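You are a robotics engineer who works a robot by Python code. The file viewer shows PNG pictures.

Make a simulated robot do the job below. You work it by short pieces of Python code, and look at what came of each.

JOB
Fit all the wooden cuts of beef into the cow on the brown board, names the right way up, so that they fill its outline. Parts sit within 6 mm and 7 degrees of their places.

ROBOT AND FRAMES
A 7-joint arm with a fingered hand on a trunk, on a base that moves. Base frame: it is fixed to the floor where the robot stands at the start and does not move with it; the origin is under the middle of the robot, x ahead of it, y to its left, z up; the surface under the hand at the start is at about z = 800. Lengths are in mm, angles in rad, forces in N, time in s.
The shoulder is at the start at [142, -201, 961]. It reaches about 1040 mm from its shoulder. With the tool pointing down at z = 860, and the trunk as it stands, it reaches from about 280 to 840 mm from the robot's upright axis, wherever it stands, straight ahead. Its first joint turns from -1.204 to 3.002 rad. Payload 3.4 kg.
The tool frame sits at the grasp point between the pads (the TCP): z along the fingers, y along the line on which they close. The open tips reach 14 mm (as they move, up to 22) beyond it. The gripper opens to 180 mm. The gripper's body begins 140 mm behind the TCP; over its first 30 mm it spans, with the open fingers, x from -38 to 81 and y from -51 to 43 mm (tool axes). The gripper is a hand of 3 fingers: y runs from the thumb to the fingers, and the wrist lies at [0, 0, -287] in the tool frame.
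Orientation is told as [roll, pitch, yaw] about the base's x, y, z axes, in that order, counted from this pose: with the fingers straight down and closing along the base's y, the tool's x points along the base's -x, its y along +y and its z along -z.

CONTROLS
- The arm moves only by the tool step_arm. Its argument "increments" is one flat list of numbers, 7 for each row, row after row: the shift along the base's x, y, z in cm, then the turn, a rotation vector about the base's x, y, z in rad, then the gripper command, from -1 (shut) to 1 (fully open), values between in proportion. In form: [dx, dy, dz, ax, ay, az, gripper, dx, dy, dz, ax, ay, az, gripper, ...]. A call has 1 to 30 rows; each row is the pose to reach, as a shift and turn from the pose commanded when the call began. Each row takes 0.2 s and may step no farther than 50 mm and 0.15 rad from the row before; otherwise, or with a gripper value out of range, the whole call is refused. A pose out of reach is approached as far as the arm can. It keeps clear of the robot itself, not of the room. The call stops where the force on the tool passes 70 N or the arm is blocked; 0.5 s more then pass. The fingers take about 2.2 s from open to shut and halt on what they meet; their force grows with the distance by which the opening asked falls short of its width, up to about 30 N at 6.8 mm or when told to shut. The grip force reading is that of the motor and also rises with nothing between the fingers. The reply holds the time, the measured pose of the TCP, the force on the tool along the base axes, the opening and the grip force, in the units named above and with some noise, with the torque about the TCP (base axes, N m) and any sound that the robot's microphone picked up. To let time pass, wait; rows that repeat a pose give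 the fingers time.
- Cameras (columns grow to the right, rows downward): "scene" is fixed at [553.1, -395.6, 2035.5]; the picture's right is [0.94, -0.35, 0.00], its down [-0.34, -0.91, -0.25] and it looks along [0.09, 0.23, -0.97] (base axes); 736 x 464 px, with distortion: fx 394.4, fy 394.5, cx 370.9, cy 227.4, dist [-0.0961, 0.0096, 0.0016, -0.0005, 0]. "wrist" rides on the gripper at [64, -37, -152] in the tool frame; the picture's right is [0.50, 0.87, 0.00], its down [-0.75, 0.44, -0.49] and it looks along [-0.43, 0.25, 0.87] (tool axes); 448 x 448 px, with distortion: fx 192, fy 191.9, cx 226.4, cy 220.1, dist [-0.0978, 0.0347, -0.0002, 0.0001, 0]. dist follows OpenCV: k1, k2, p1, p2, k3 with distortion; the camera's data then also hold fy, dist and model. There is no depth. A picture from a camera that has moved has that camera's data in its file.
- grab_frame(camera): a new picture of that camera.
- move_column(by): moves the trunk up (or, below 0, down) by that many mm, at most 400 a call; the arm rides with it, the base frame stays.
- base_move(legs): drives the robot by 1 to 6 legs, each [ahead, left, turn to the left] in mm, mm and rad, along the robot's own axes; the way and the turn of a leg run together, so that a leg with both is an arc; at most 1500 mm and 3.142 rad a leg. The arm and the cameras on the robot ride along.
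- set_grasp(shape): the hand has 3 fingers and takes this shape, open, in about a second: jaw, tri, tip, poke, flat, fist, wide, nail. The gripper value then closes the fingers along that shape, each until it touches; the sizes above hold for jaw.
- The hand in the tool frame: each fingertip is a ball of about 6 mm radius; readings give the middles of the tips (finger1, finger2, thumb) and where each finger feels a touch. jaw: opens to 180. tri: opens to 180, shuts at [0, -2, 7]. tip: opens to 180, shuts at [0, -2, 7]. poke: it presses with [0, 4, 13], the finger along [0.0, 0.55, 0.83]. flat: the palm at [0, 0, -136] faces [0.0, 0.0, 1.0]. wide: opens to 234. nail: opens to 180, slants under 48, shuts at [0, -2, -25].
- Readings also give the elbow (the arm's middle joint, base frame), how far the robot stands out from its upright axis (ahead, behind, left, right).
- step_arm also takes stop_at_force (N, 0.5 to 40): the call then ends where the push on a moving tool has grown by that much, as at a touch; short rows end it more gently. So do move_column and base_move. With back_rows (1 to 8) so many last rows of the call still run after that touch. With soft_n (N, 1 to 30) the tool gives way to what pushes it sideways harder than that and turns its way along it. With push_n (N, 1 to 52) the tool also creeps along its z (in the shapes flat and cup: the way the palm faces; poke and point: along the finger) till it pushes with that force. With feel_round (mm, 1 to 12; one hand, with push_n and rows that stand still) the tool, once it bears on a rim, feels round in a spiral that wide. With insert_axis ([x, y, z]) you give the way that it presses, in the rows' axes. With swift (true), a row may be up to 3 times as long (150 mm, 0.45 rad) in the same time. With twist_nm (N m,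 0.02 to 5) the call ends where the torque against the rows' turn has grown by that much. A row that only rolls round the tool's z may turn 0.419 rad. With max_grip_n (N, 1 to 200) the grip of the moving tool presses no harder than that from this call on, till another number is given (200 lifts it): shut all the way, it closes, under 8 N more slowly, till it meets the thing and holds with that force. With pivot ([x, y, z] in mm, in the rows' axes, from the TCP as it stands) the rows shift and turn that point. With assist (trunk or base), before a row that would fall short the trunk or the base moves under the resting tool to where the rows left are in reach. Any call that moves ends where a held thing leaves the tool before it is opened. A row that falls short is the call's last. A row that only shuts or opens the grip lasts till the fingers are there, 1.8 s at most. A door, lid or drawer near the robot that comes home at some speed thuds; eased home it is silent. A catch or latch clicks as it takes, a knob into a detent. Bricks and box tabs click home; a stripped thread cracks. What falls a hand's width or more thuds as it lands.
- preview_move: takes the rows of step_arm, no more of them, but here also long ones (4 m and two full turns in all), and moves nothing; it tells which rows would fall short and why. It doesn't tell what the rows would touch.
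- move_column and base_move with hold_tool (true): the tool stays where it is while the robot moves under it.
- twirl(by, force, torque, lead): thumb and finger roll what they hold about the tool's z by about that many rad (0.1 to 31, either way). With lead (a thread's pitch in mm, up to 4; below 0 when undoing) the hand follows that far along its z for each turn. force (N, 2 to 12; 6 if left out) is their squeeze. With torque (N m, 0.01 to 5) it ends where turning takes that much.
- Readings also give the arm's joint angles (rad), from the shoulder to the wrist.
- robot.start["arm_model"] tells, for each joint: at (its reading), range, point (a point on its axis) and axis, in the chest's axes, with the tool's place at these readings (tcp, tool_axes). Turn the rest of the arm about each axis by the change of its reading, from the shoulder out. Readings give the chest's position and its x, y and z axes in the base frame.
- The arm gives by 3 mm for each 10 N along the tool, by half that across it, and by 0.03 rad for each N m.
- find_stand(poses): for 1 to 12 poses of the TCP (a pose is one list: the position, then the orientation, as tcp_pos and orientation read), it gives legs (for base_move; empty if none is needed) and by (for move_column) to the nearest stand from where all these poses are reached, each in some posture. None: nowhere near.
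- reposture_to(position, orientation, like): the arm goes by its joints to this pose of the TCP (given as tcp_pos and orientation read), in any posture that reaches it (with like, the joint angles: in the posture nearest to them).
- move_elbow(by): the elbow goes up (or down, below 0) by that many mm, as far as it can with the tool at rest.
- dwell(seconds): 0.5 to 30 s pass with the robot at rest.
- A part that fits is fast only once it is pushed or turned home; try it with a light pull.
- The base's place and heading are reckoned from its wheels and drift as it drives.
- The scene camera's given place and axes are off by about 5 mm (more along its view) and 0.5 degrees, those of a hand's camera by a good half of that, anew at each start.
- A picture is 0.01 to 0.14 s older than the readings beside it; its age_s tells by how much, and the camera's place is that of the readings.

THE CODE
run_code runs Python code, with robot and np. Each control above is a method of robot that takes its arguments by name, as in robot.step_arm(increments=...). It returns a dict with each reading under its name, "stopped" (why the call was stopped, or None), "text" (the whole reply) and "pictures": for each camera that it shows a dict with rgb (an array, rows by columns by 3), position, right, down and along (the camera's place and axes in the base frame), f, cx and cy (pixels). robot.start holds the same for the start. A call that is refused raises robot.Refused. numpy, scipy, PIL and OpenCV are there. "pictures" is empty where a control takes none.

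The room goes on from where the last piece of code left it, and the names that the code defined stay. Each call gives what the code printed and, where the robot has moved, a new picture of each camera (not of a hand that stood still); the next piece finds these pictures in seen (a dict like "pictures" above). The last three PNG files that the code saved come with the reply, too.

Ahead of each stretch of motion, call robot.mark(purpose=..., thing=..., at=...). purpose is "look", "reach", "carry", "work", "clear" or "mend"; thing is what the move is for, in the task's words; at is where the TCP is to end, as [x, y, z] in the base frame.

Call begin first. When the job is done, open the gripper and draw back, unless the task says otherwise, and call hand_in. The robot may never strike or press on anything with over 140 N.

Request:
begin()

```text
The code runs in /workdir/runs/start0.
time_s: 0.0
tcp_pos: [390.0, -349.9, 1074.2]
orientation: [0.0, 0.001, -0.001]
contact_force: [0.2, 0.7, 1.0]
torque: [0.0, 0.02, 0.05]
opening: 179.9
grip_force: 0.0
shape: jaw
fingertips: [[83.5, 47.5, 6.5], [-83.5, 47.1, 7.2], [0.6, -96.4, 6.4]]
joint angles: [0.768, 2.344, 0.169, 1.751, -0.702, 1.895, 1.831]
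elbow: [84.0, -473.4, 1228.6]
trunk travel left (down, up): [-75.0, 467.0]
robot x, y, heading: [1.7, -4.2, 0.0]
stands out: [483.0, 255.0, 235.0, 560.0]
chest position: [127.0, -4.6, 966.9]
chest axes: [[0.9096, 0.0021, -0.4155], [0.0, 1.0, 0.0051], [0.4155, -0.0046, 0.9096]]
at 0 s; pictures: scene, wrist
```

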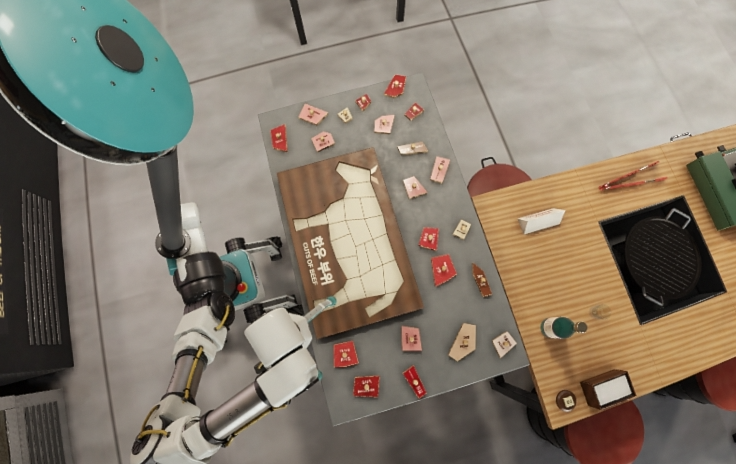

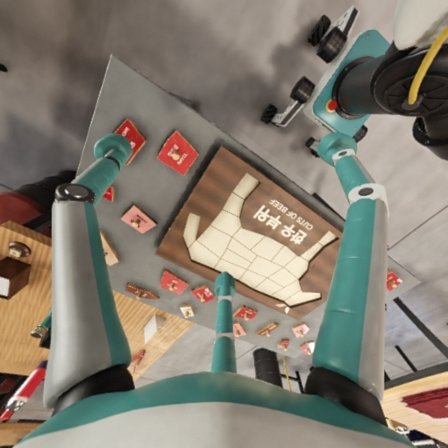

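```python
import cv2, json, os
from PIL import Image
s=robot.start
print(s.keys())
for k,v in s.items():
    if k not in('pictures','text'): print(k,v)
for c,p in s['pictures'].items():
    print(c,{k:v for k,v in p.items() if k!='rgb'})
im=s['pictures']['scene']['rgb']
Image.fromarray(im[60:440,240:560]).resize((1280,1520),Image.LANCZOS).save('a.png')
Image.fromarray(s['pictures']['wrist']['rgb']).resize((1344,1344),Image.LANCZOS).save('b.png')
print([m for m in dir(robot) if not m.startswith('_')])
```

```text
dict_keys(['stopped', 'text', 'time_s', 'tcp_pos', 'orientation', 'contact_force', 'torque', 'opening', 'grip_force', 'shape', 'fingertips', 'joint angles', 'elbow', 'trunk travel left (down, up)', 'robot x, y, heading', 'stands out', 'chest position', 'chest axes', 'pictures', 'arm_model'])
stopped None
time_s 0.0
tcp_pos [390.0, -349.9, 1074.2]
orientation [0.0, 0.001, -0.001]
contact_force [0.2, 0.7, 1.0]
torque [0.0, 0.02, 0.05]
opening 179.9
grip_force 0.0
shape jaw
fingertips [[83.5, 47.5, 6.5], [-83.5, 47.1, 7.2], [0.6, -96.4, 6.4]]
joint angles [0.768, 2.344, 0.169, 1.751, -0.702, 1.895, 1.831]
elbow [84.0, -473.4, 1228.6]
trunk travel left (down, up) [-75.0, 467.0]
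robot x, y, heading [1.7, -4.2, 0.0]
stands out [483.0, 255.0, 235.0, 560.0]
chest position [127.0, -4.6, 966.9]
chest axes [[0.9096, 0.0021, -0.4155], [0.0, 1.0, 0.0051], [0.4155, -0.0046, 0.9096]]
arm_model {'at': [0.76742, 2.3438, 0.16947, 1.75091, -0.70162, 1.8949, 1.8312], 'range': [[-1.15192, 2.96706], [-0.40143, 2.56563], [-2.56563, 2.56563], [0.03491, 2.51327], [-2.86234, 2.86234], [-2.00713, 2.00713], [-3.00197, 3.00197]], 'point': [[16.1, -121.1, 0.1], [15.9, -196.1, 0.4], [-40.4, -278.3, 58.6], [-151.9, -466.3, 219.2], [-84.2, -460.2, 315.8], [69.8, -336.7, 470.0], [92.8, -337.3, 420.0]], 'axis': [[-0.0021, -1.0, 0.0046], [-0.7171, -0.0017, -0.6969], [-0.4882, -0.7124, 0.5041], [-0.6111, 0.6914, 0.3853], [0.7004, 0.2457, 0.6701], [-0.2288, 0.9666, -0.1153], [0.4178, -0.0095, -0.9085]], 'slides': [False, False, False, False, False, False, False], 'tcp': [189.8, -339.5, 209.1], 'tool_axes': [[-0.9085, 0.0015, -0.4179], [0.0053, 1.0, -0.008], [0.4178, -0.0095, -0.9085]]}
scene {'position': array([ 553.1, -395.6, 2035.5]), 'right': array([ 0.9371, -0.3491,  0.    ]), 'down': array([-0.3383, -0.908 , -0.247 ]), 'along': array([ 0.0862,  0.2314, -0.969 ]), 'f': 394.4, 'cx': 370.9, 'cy': 227.4, 'fy': 394.5, 'dist': array([-0.0961,  0.0096,  0.0016, -0.0005,  0.    ]), 'model': 'radial', 'age_s': 0.078}
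wrist {'position': array([ 327.3, -386.2, 1225.8]), 'right': array([-0.4979,  0.8673,  0.0014]), 'down': array([0.7556, 0.4331, 0.4915]), 'along': array([ 0.4256,  0.2457, -0.8708]), 'f': 192.0, 'cx': 226.4, 'cy': 220.1, 'fy': 191.9, 'dist': array([-0.0978,  0.0347, -0.0002,  0.0001,  0.    ]), 'model': 'radial', 'age_s': 0.078}
['Refused', 'start']
at 0 s; pictures: a.png, b.png
```

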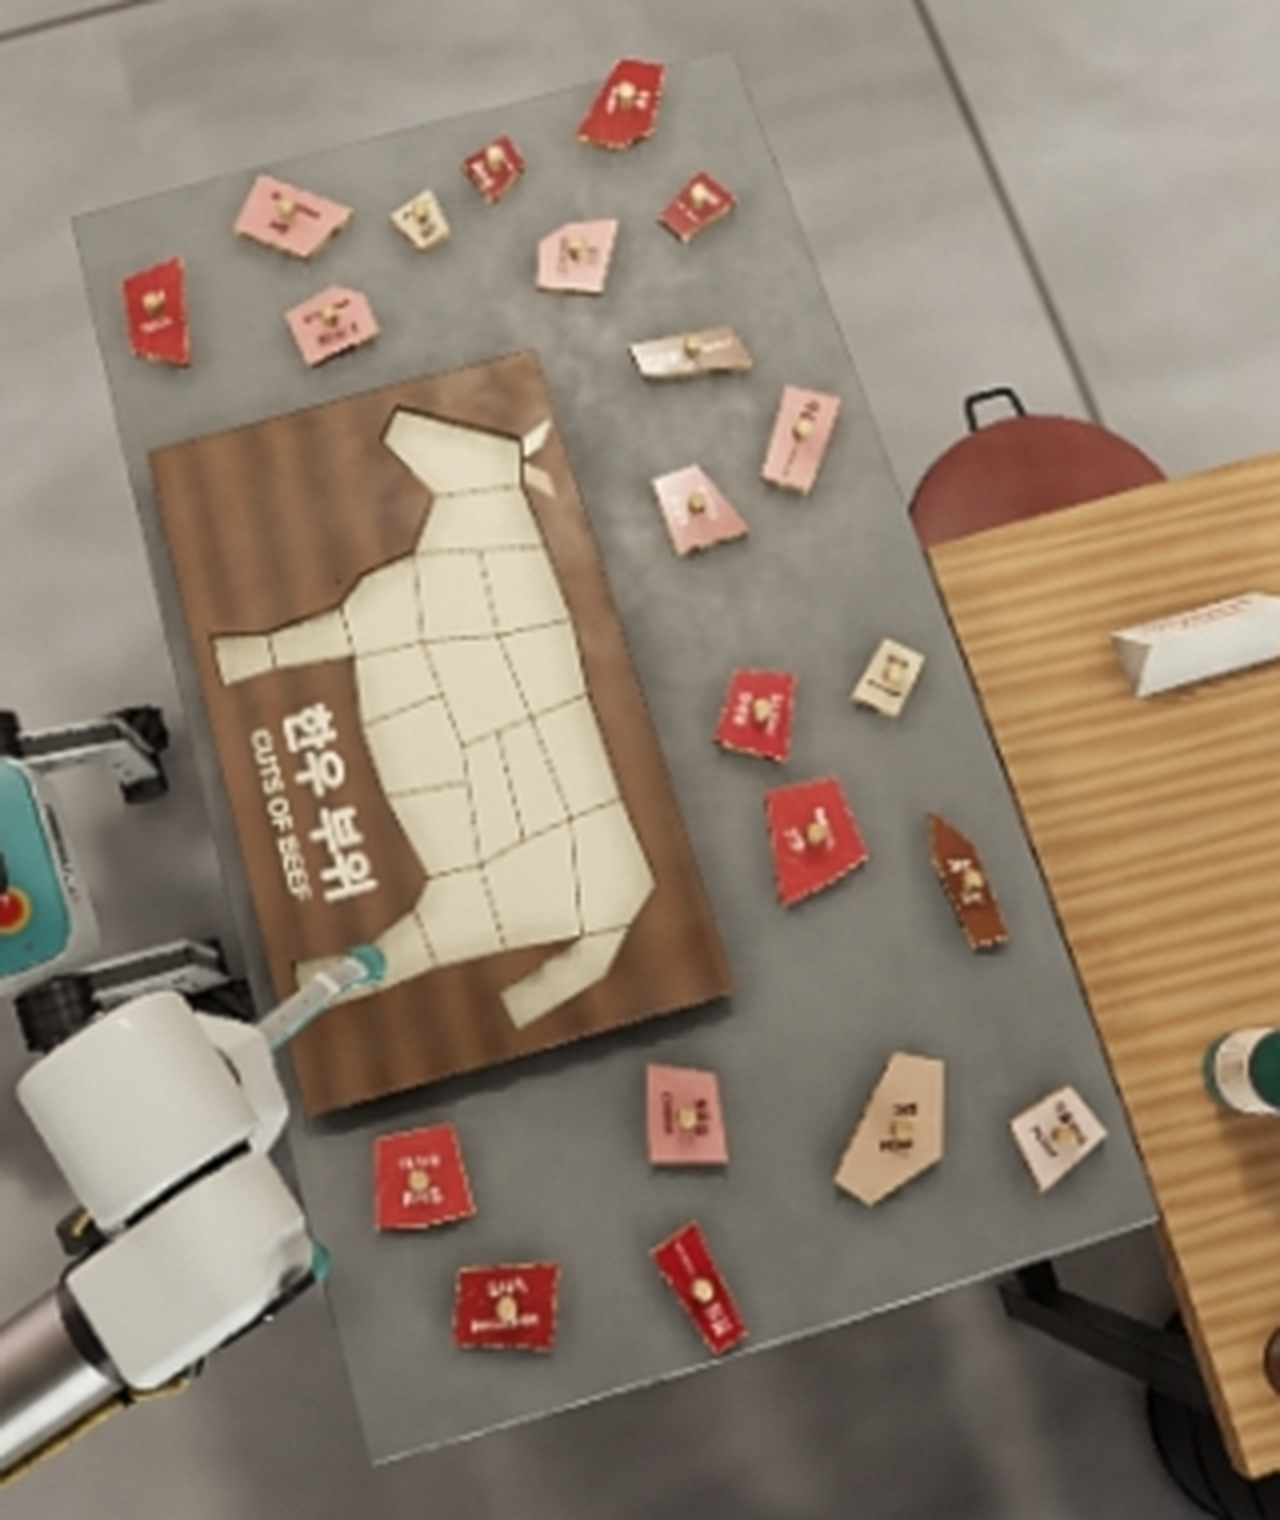

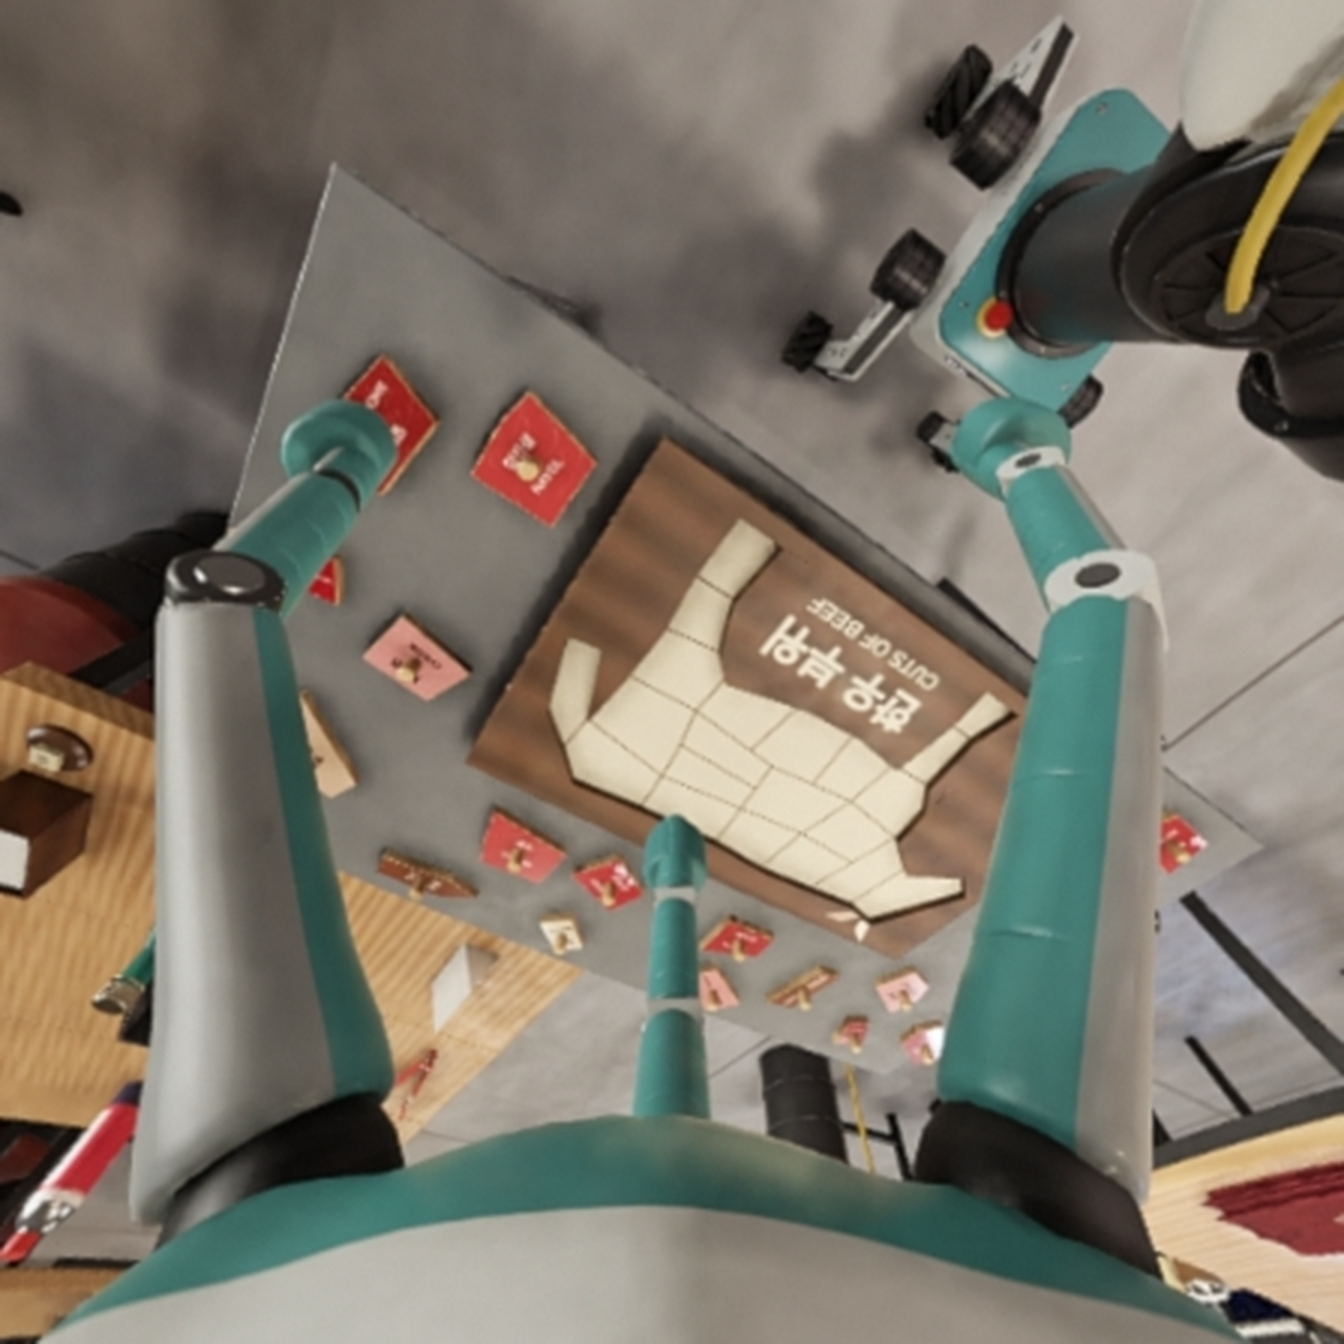

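```python
from scipy.spatial.transform import Rotation as Rot
import pickle
def camRK(p):
    R=np.array([p['right'],p['down'],p['along']],float)
    u,_,vt=np.linalg.svd(R); R=u@vt
    K=np.array([[p['f'],0,p['cx']],[0,p.get('fy',p['f']),p['cy']],[0,0,1.]])
    return R,K,np.array(p['dist'],float),np.array(p['position'],float)
def proj(p,P):
    R,K,d,c=camRK(p); P=np.asarray(P,float); sh=P.shape[:-1]
    X=(P.reshape(-1,3)-c)@R.T
    z=np.maximum(X[:,2],1e-3); x=X[:,0]/z; y=X[:,1]/z
    r2=x*x+y*y; k=1+d[0]*r2+d[1]*r2*r2+d[4]*r2**3
    xd=x*k+2*d[2]*x*y+d[3]*(r2+2*x*x); yd=y*k+d[2]*(r2+2*y*y)+2*d[3]*x*y
    return np.stack([K[0,0]*xd+K[0,2],K[1,1]*yd+K[1,2]],-1).reshape(*sh,2)
def ray(p,uv):
    R,K,d,c=camRK(p); uv=np.asarray(uv,float).reshape(-1,1,2)
    n=cv2.undistortPointsIter(uv,K,d,None,None,(3,100,1e-9)).reshape(-1,2)
    v=np.c_[n,np.ones(len(n))]@R
    return c,v/np.linalg.norm(v,axis=1,keepdims=True)
def back(p,uv,z):
    c,v=ray(p,uv); t=(z-c[2])/v[:,2]; return c+v*t[:,None]
def ortho(p,z,x0,x1,y0,y1,s,img=None):
    # up = +x, left = +y ; s px per mm
    xs=x1-(np.arange(int((x1-x0)*s))+.5)/s; ys=y1-(np.arange(int((y1-y0)*s))+.5)/s
    X,Y=np.meshgrid(xs,ys,indexing='ij')
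    uv=proj(p,np.stack([X,Y,np.full_like(X,z)],-1)).astype(np.float32)
    im=p['rgb'] if img is None else img
    return cv2.remap(im,uv[...,0],uv[...,1],cv2.INTER_CUBIC)
def grid(o,x0,x1,y0,y1,s,step=50):
    o=np.ascontiguousarray(np.clip(o,0,255).astype(np.uint8))
    for x in range(int(np.ceil(x0/step)*step),int(x1)+1,step):
        r=int((x1-x)*s); cv2.line(o,(0,r),(12,r),(0,0,255),1); cv2.putText(o,str(x),(14,r+4),0,0.4,(0,0,255),1)
    for y in range(int(np.ceil(y0/step)*step),int(y1)+1,step):
        c=int((y1-y)*s); cv2.line(o,(c,0),(c,12),(0,0,255),1); cv2.putText(o,str(y),(c-14,24),0,0.4,(0,0,255),1)
    return o
def grab(cam,n=1):
    fs=[robot.grab_frame(camera=cam) for i in range(n)]
    fs=[f['pictures'][cam] if 'pictures' in f else f for f in fs]
    p=dict(fs[-1]); p['rgb']=np.mean([f['rgb'].astype(np.float32) for f in fs],0).astype(np.float32)
    p['frames']=fs
    return p
def save(o,n): Image.fromarray(np.clip(o,0,255).astype(np.uint8)).save(n)
S0=grab('scene',12); W0=grab('wrist',8)
print(np.std([f['rgb'].astype(float) for f in S0['frames']],0).mean())
print([f['position'] for f in W0['frames']])
b=(250,950,-650,550,1.5)
save(grid(ortho(S0,806,*b),*b),'a.png')
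save(grid(ortho(W0,806,*b),*b),'b.png')
```

```text
0.7167425500790647
[array([ 327.3, -386.2, 1225.8]), array([ 327.3, -386.2, 1225.8]), array([ 327.3, -386.2, 1225.8]), array([ 327.3, -386.2, 1225.8]), array([ 327.3, -386.2, 1225.8]), array([ 327.3, -386.2, 1225.8]), array([ 327.3, -386.2, 1225.8]), array([ 327.3, -386.2, 1225.8])]
at 0 s; pictures: a.png, b.png
```

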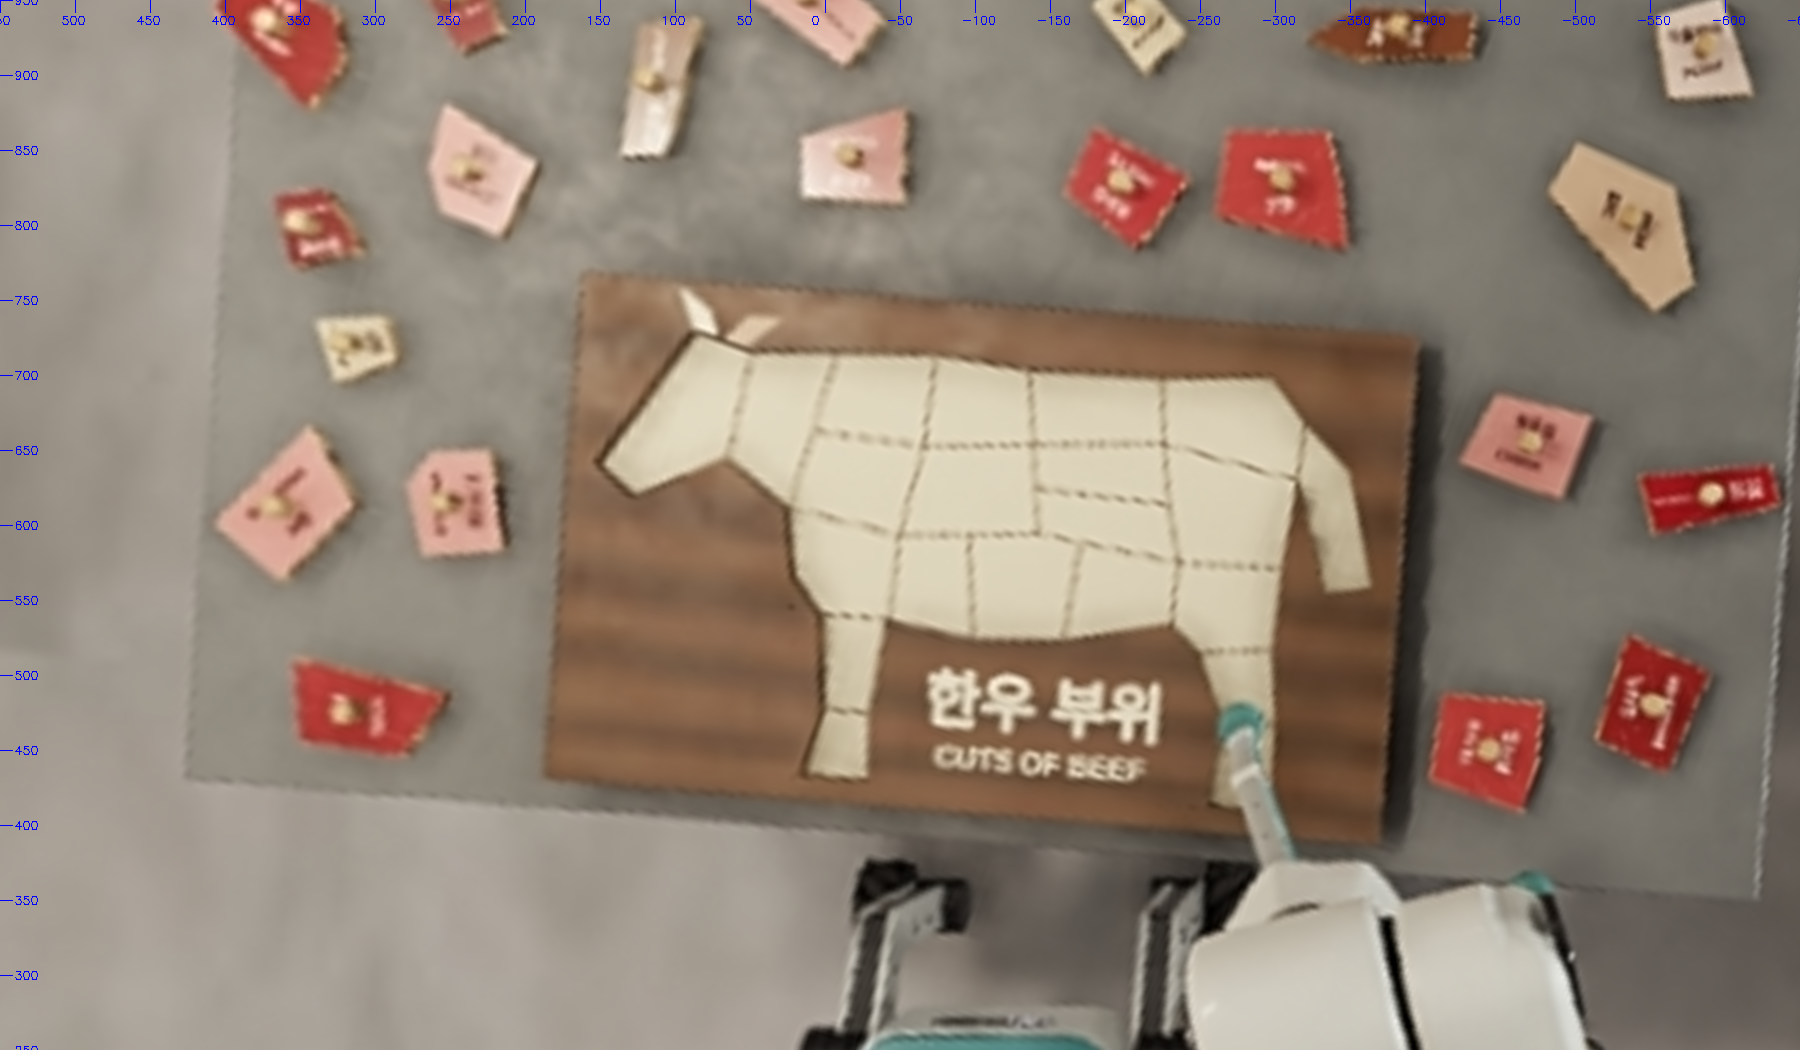

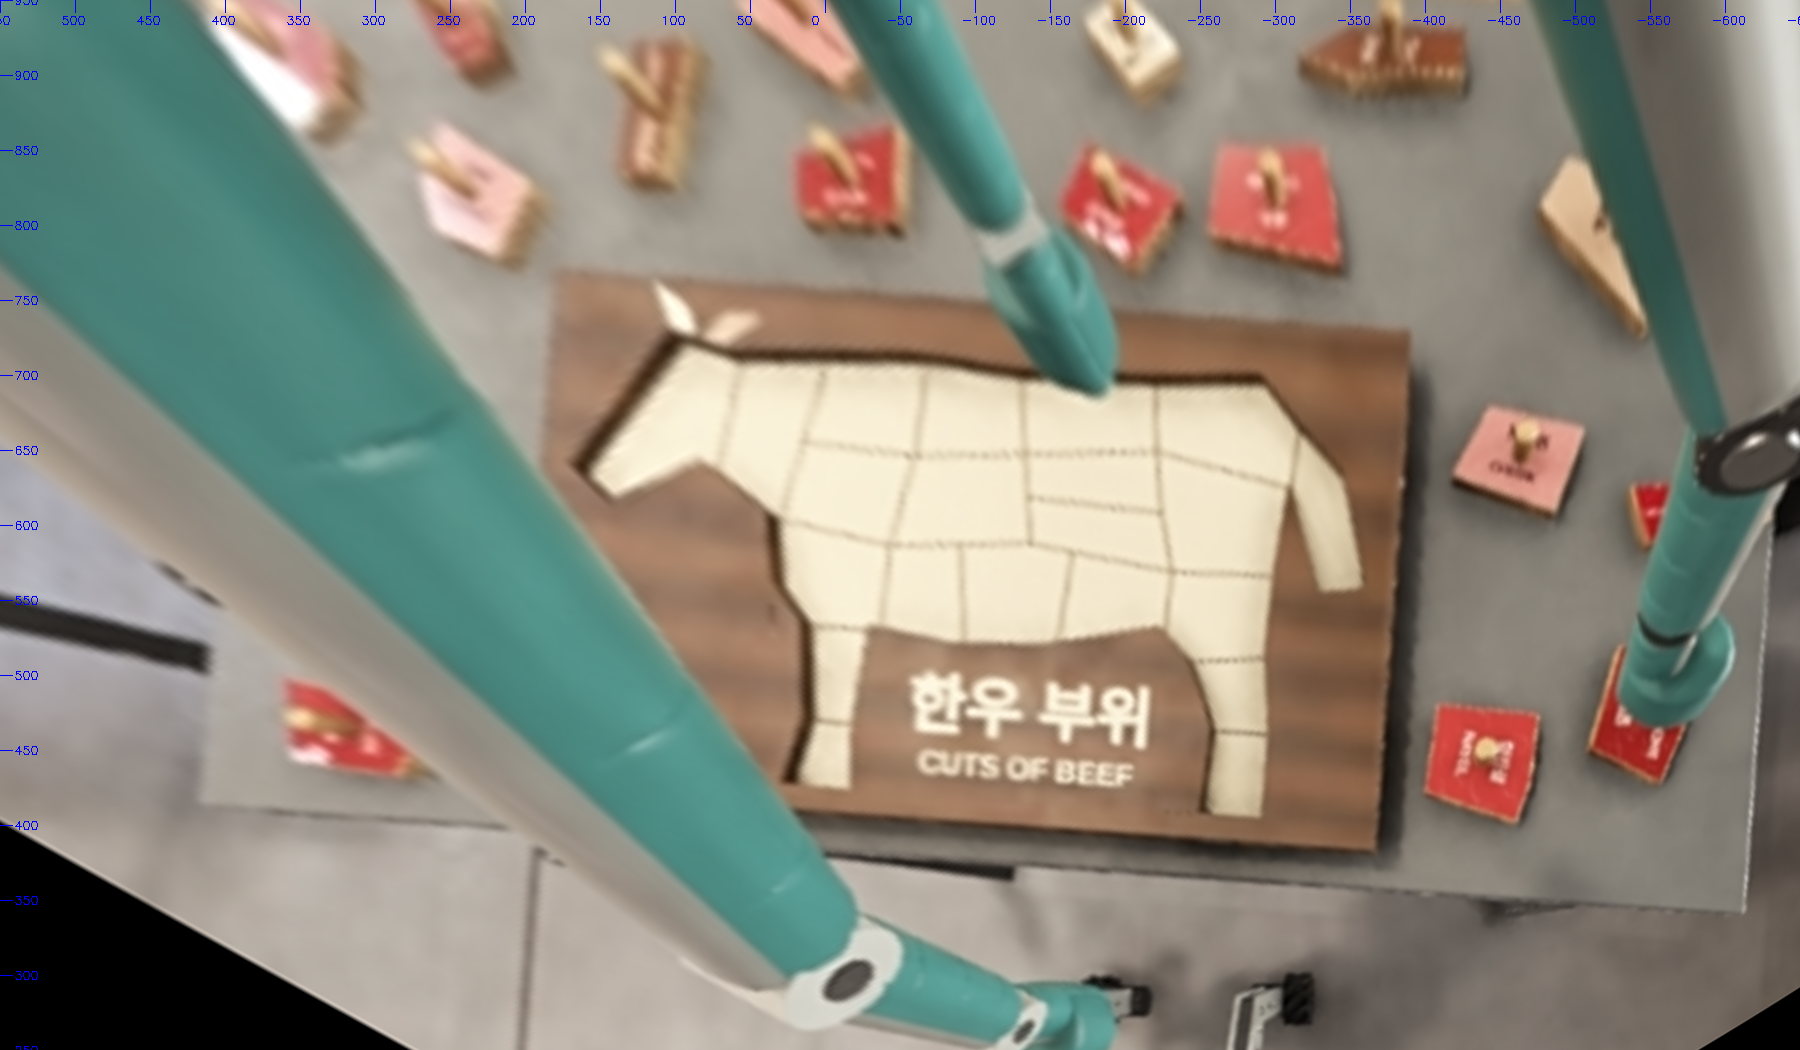

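```python
b=(330,1080,-680,480,1.6)
save(grid(ortho(S0,808,*b),*b),'a.png')
pc={1:(279,138),2:(313,114),3:(323,141),4:(345,115),5:(363,102),6:(396,86),7:(414,111),8:(384,124),9:(412,149),10:(440,169),11:(415,187),12:(429,238),13:(462,229),14:(444,269),15:(482,280),16:(411,338),17:(463,342),18:(504,344),19:(345,354),20:(367,386),21:(414,382)}
PC={k:back(S0,v,808)[0] for k,v in pc.items()}
tiles=[]
for k,P in PC.items():
    print(k,P.round())
    o=ortho(S0,808,P[0]-70,P[0]+70,P[1]-70,P[1]+70,2.2)
    o=np.ascontiguousarray(np.clip(o,0,255).astype(np.uint8)); cv2.putText(o,str(k),(5,25),0,0.9,(0,0,255),2); tiles.append(cv2.resize(o,(308,308)))
while len(tiles)<24: tiles.append(np.zeros_like(tiles[0]))
save(np.vstack([np.hstack(tiles[i*6:i*6+6]) for i in range(4)]),'b.png')
b=(380,780,-420,200,2.2*1.3)
save(grid(ortho(S0,806,*b),*b),'c.png')
```

```text
1 [477. 306. 808.]
2 [615. 353. 808.]
3 [615. 241. 808.]
4 [719. 309. 808.]
5 [796. 336. 808.]
6 [930. 357. 808.]
7 [952. 240. 808.]
8 [834. 229. 808.]
9 [890. 107. 808.]
10 [950.   6. 808.]
11 [847. -24. 808.]
12 [ 824. -200.  808.]
13 [ 936. -210.  808.]
14 [ 830. -309.  808.]
15 [ 929. -383.  808.]
16 [ 656. -467.  808.]
17 [ 799. -535.  808.]
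18 [ 914. -586.  808.]
19 [ 453. -442.  808.]
20 [ 483. -551.  808.]
21 [ 617. -589.  808.]
at 0 s; pictures: a.png, b.png, c.png
```

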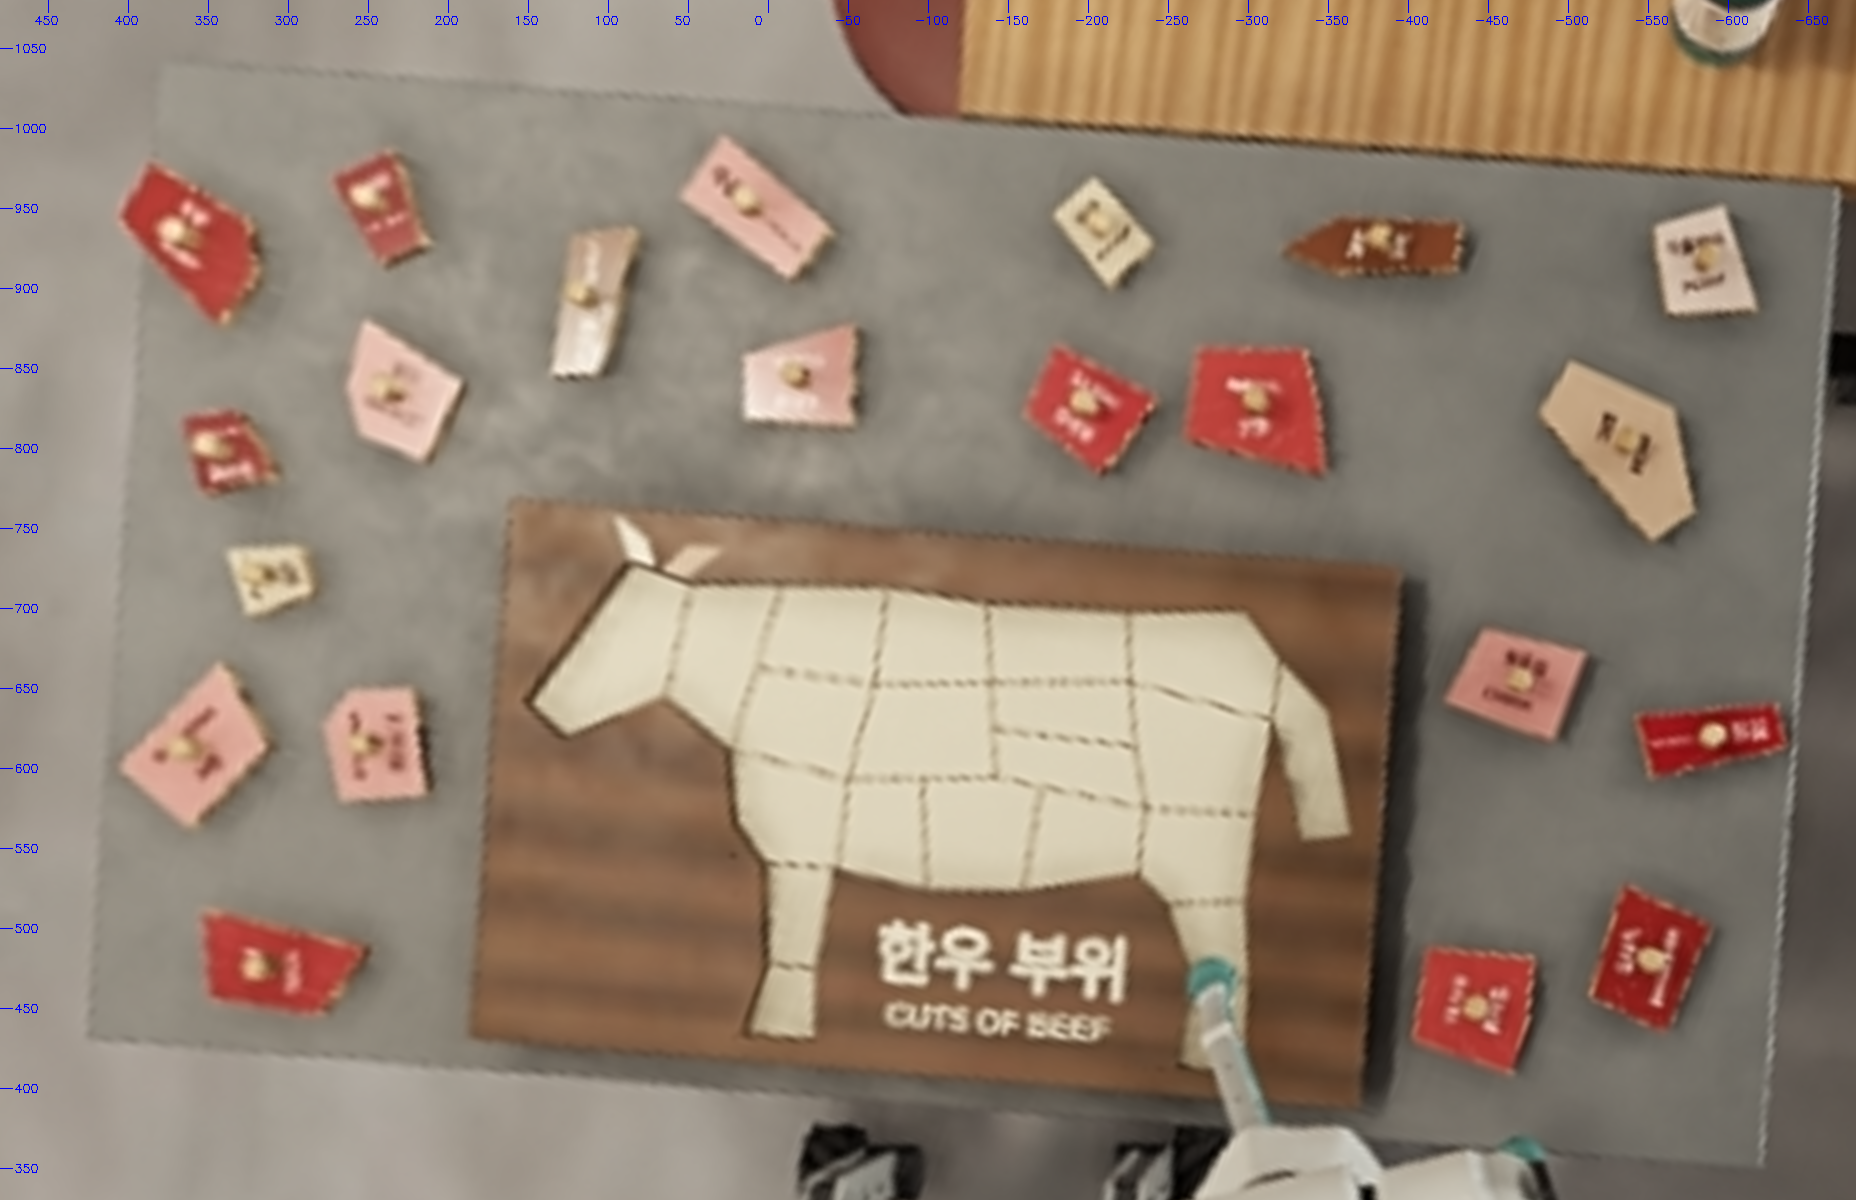

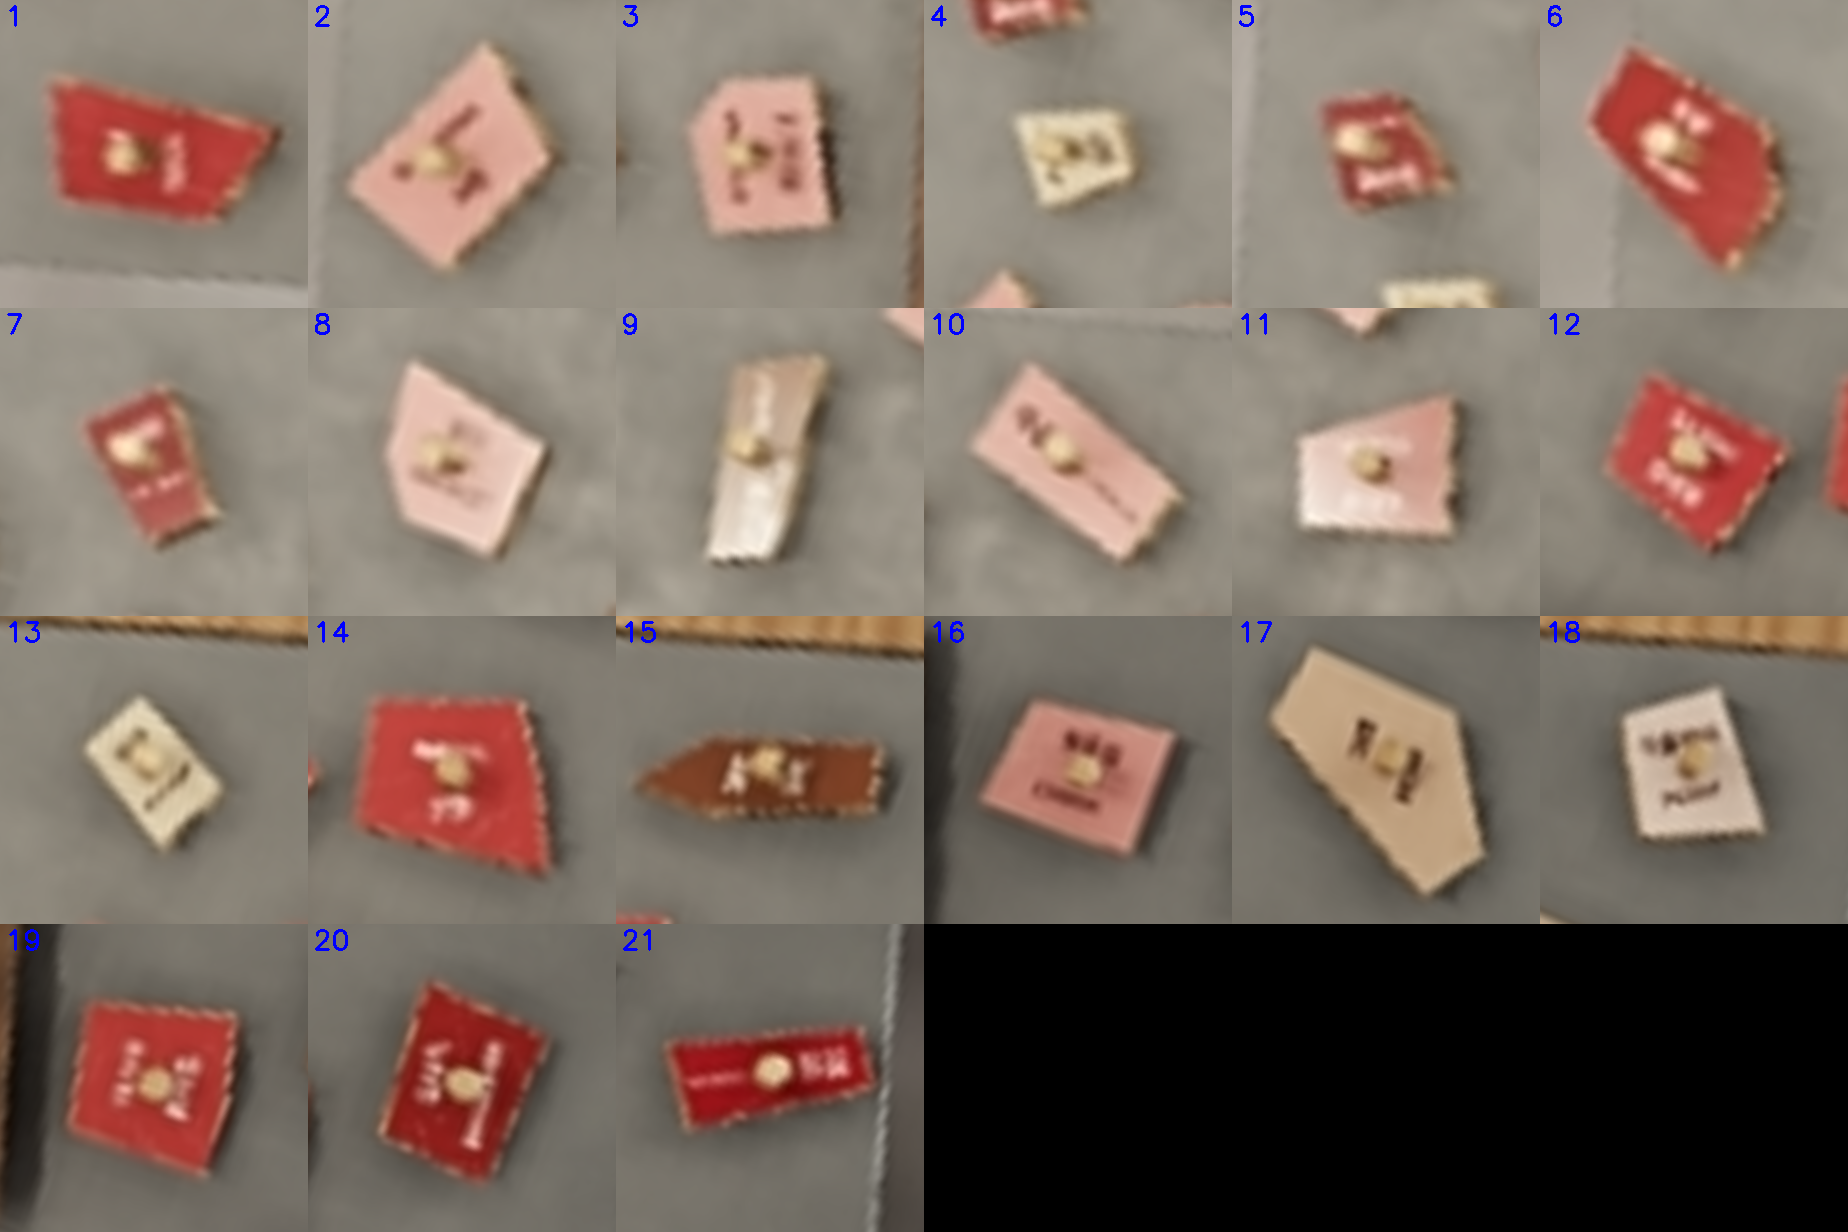

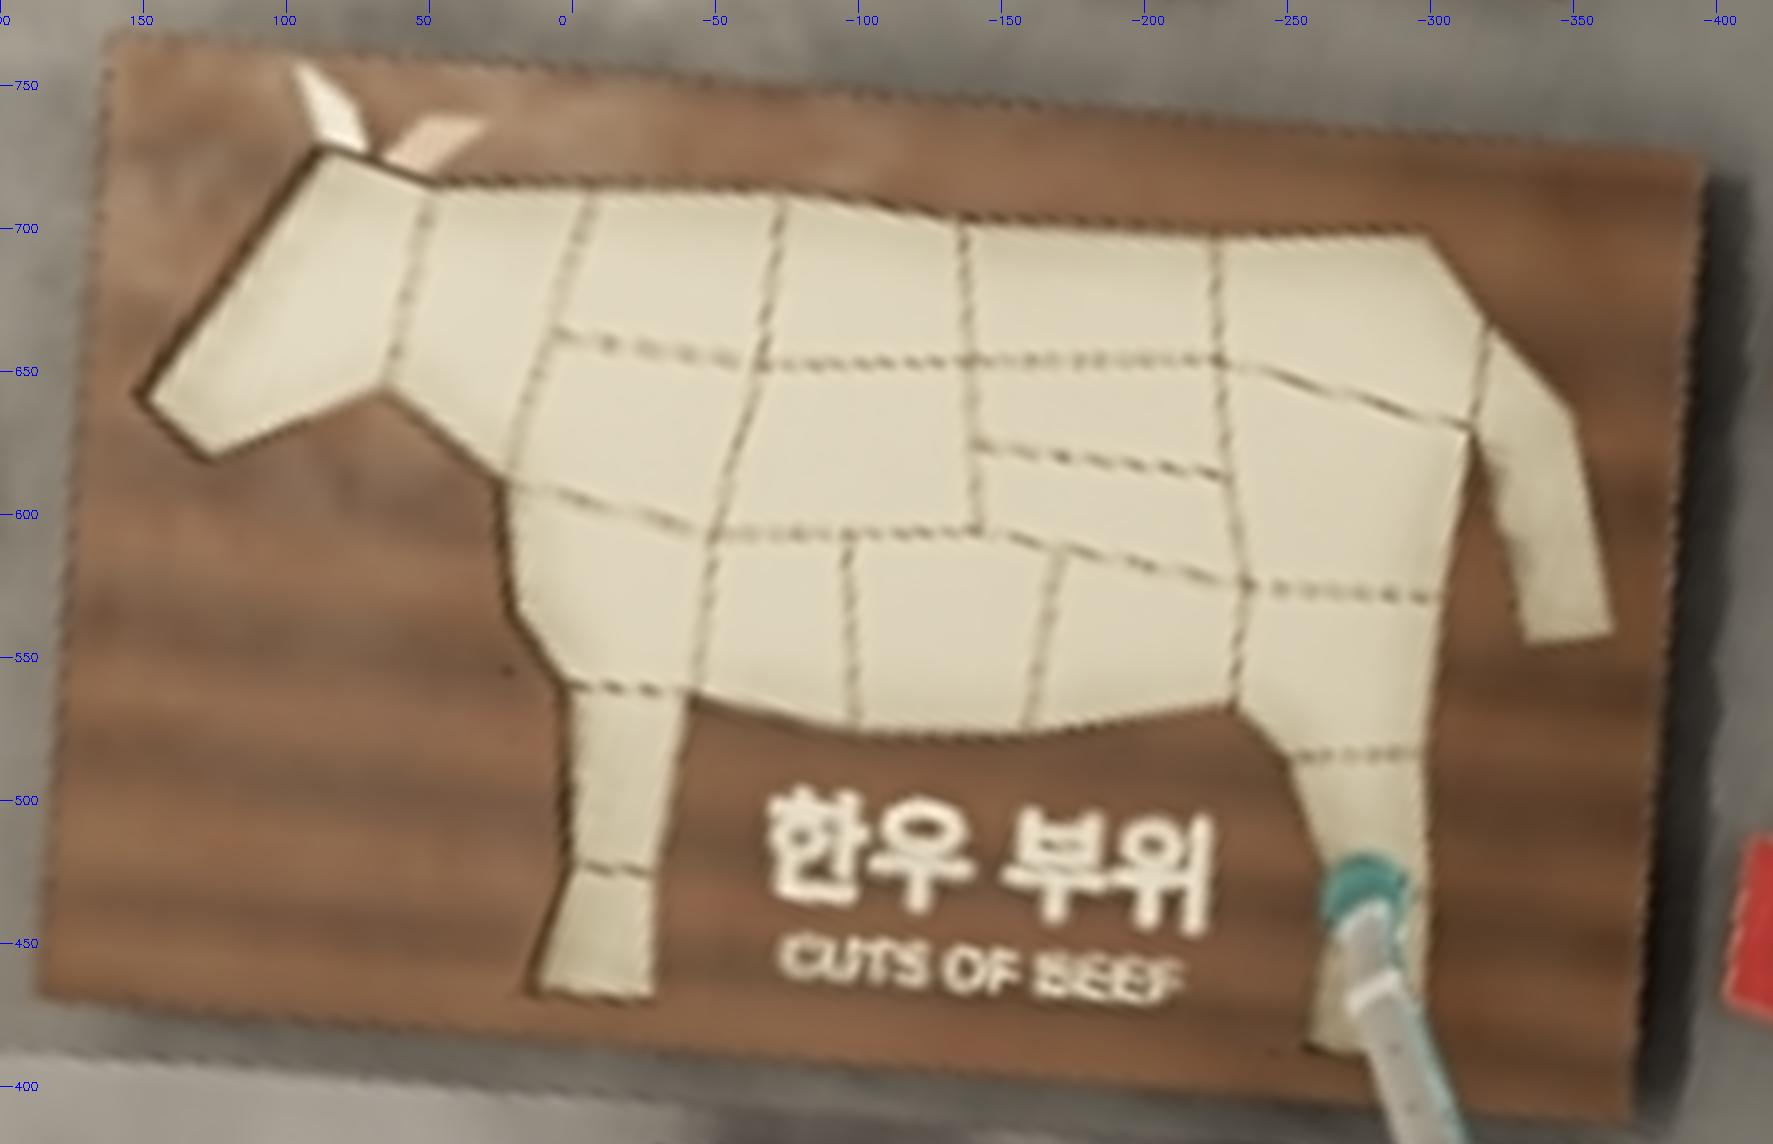

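```python
w=W0['rgb']
t=[]
for (u,v) in [(177,153),(138,219),(173,282),(203,293),(143,291),(246,312)]:
    t.append(cv2.resize(w[v-28:v+28,u-28:u+28],(560,560),interpolation=cv2.INTER_CUBIC))
save(np.vstack([np.hstack(t[:3]),np.hstack(t[3:])]),'a.png')
b=(-400,1300,-900,700,0.7)
save(np.hstack([grid(ortho(S0,50,*b),*b,step=100)]),'b.png')
save(grid(ortho(W0,50,*b),*b,step=100),'c.png')
for P in [[950,6,830],[930,357,830],[914,-586,830],[477,306,830],[440,-10,830]]:
    r=robot.find_stand(poses=[P+[0,0,0]])
    print(P,r if not isinstance(r,dict) else {k:v for k,v in r.items() if k!='pictures'})
```

```text
[950, 6, 830] {'stopped': None, 'text': 'legs: [[225.0, 0.0, 0.0], [0.0, 0.0, 0.262]]\nby: 0.0', 'legs': [[225.0, 0.0, 0.0], [0.0, 0.0, 0.262]], 'by': 0.0}
[930, 357, 830] {'stopped': None, 'text': 'legs: [[225.0, 300.0, 0.0], [0.0, 0.0, 0.262]]\nby: 0.0', 'legs': [[225.0, 300.0, 0.0], [0.0, 0.0, 0.262]], 'by': 0.0}
[914, -586, 830] {'stopped': None, 'text': 'legs: [[225.0, -225.0, 0.0]]\nby: 0.0', 'legs': [[225.0, -225.0, 0.0]], 'by': 0.0}
[477, 306, 830] {'stopped': None, 'text': 'legs: [[75.0, 0.0, 0.0]]\nby: 0.0', 'legs': [[75.0, 0.0, 0.0]], 'by': 0.0}
[440, -10, 830] {'stopped': None, 'text': 'legs: []\nby: 0.0', 'legs': [], 'by': 0.0}
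at 0 s; pictures: scene, wrist, a.png, b.png, c.png
```

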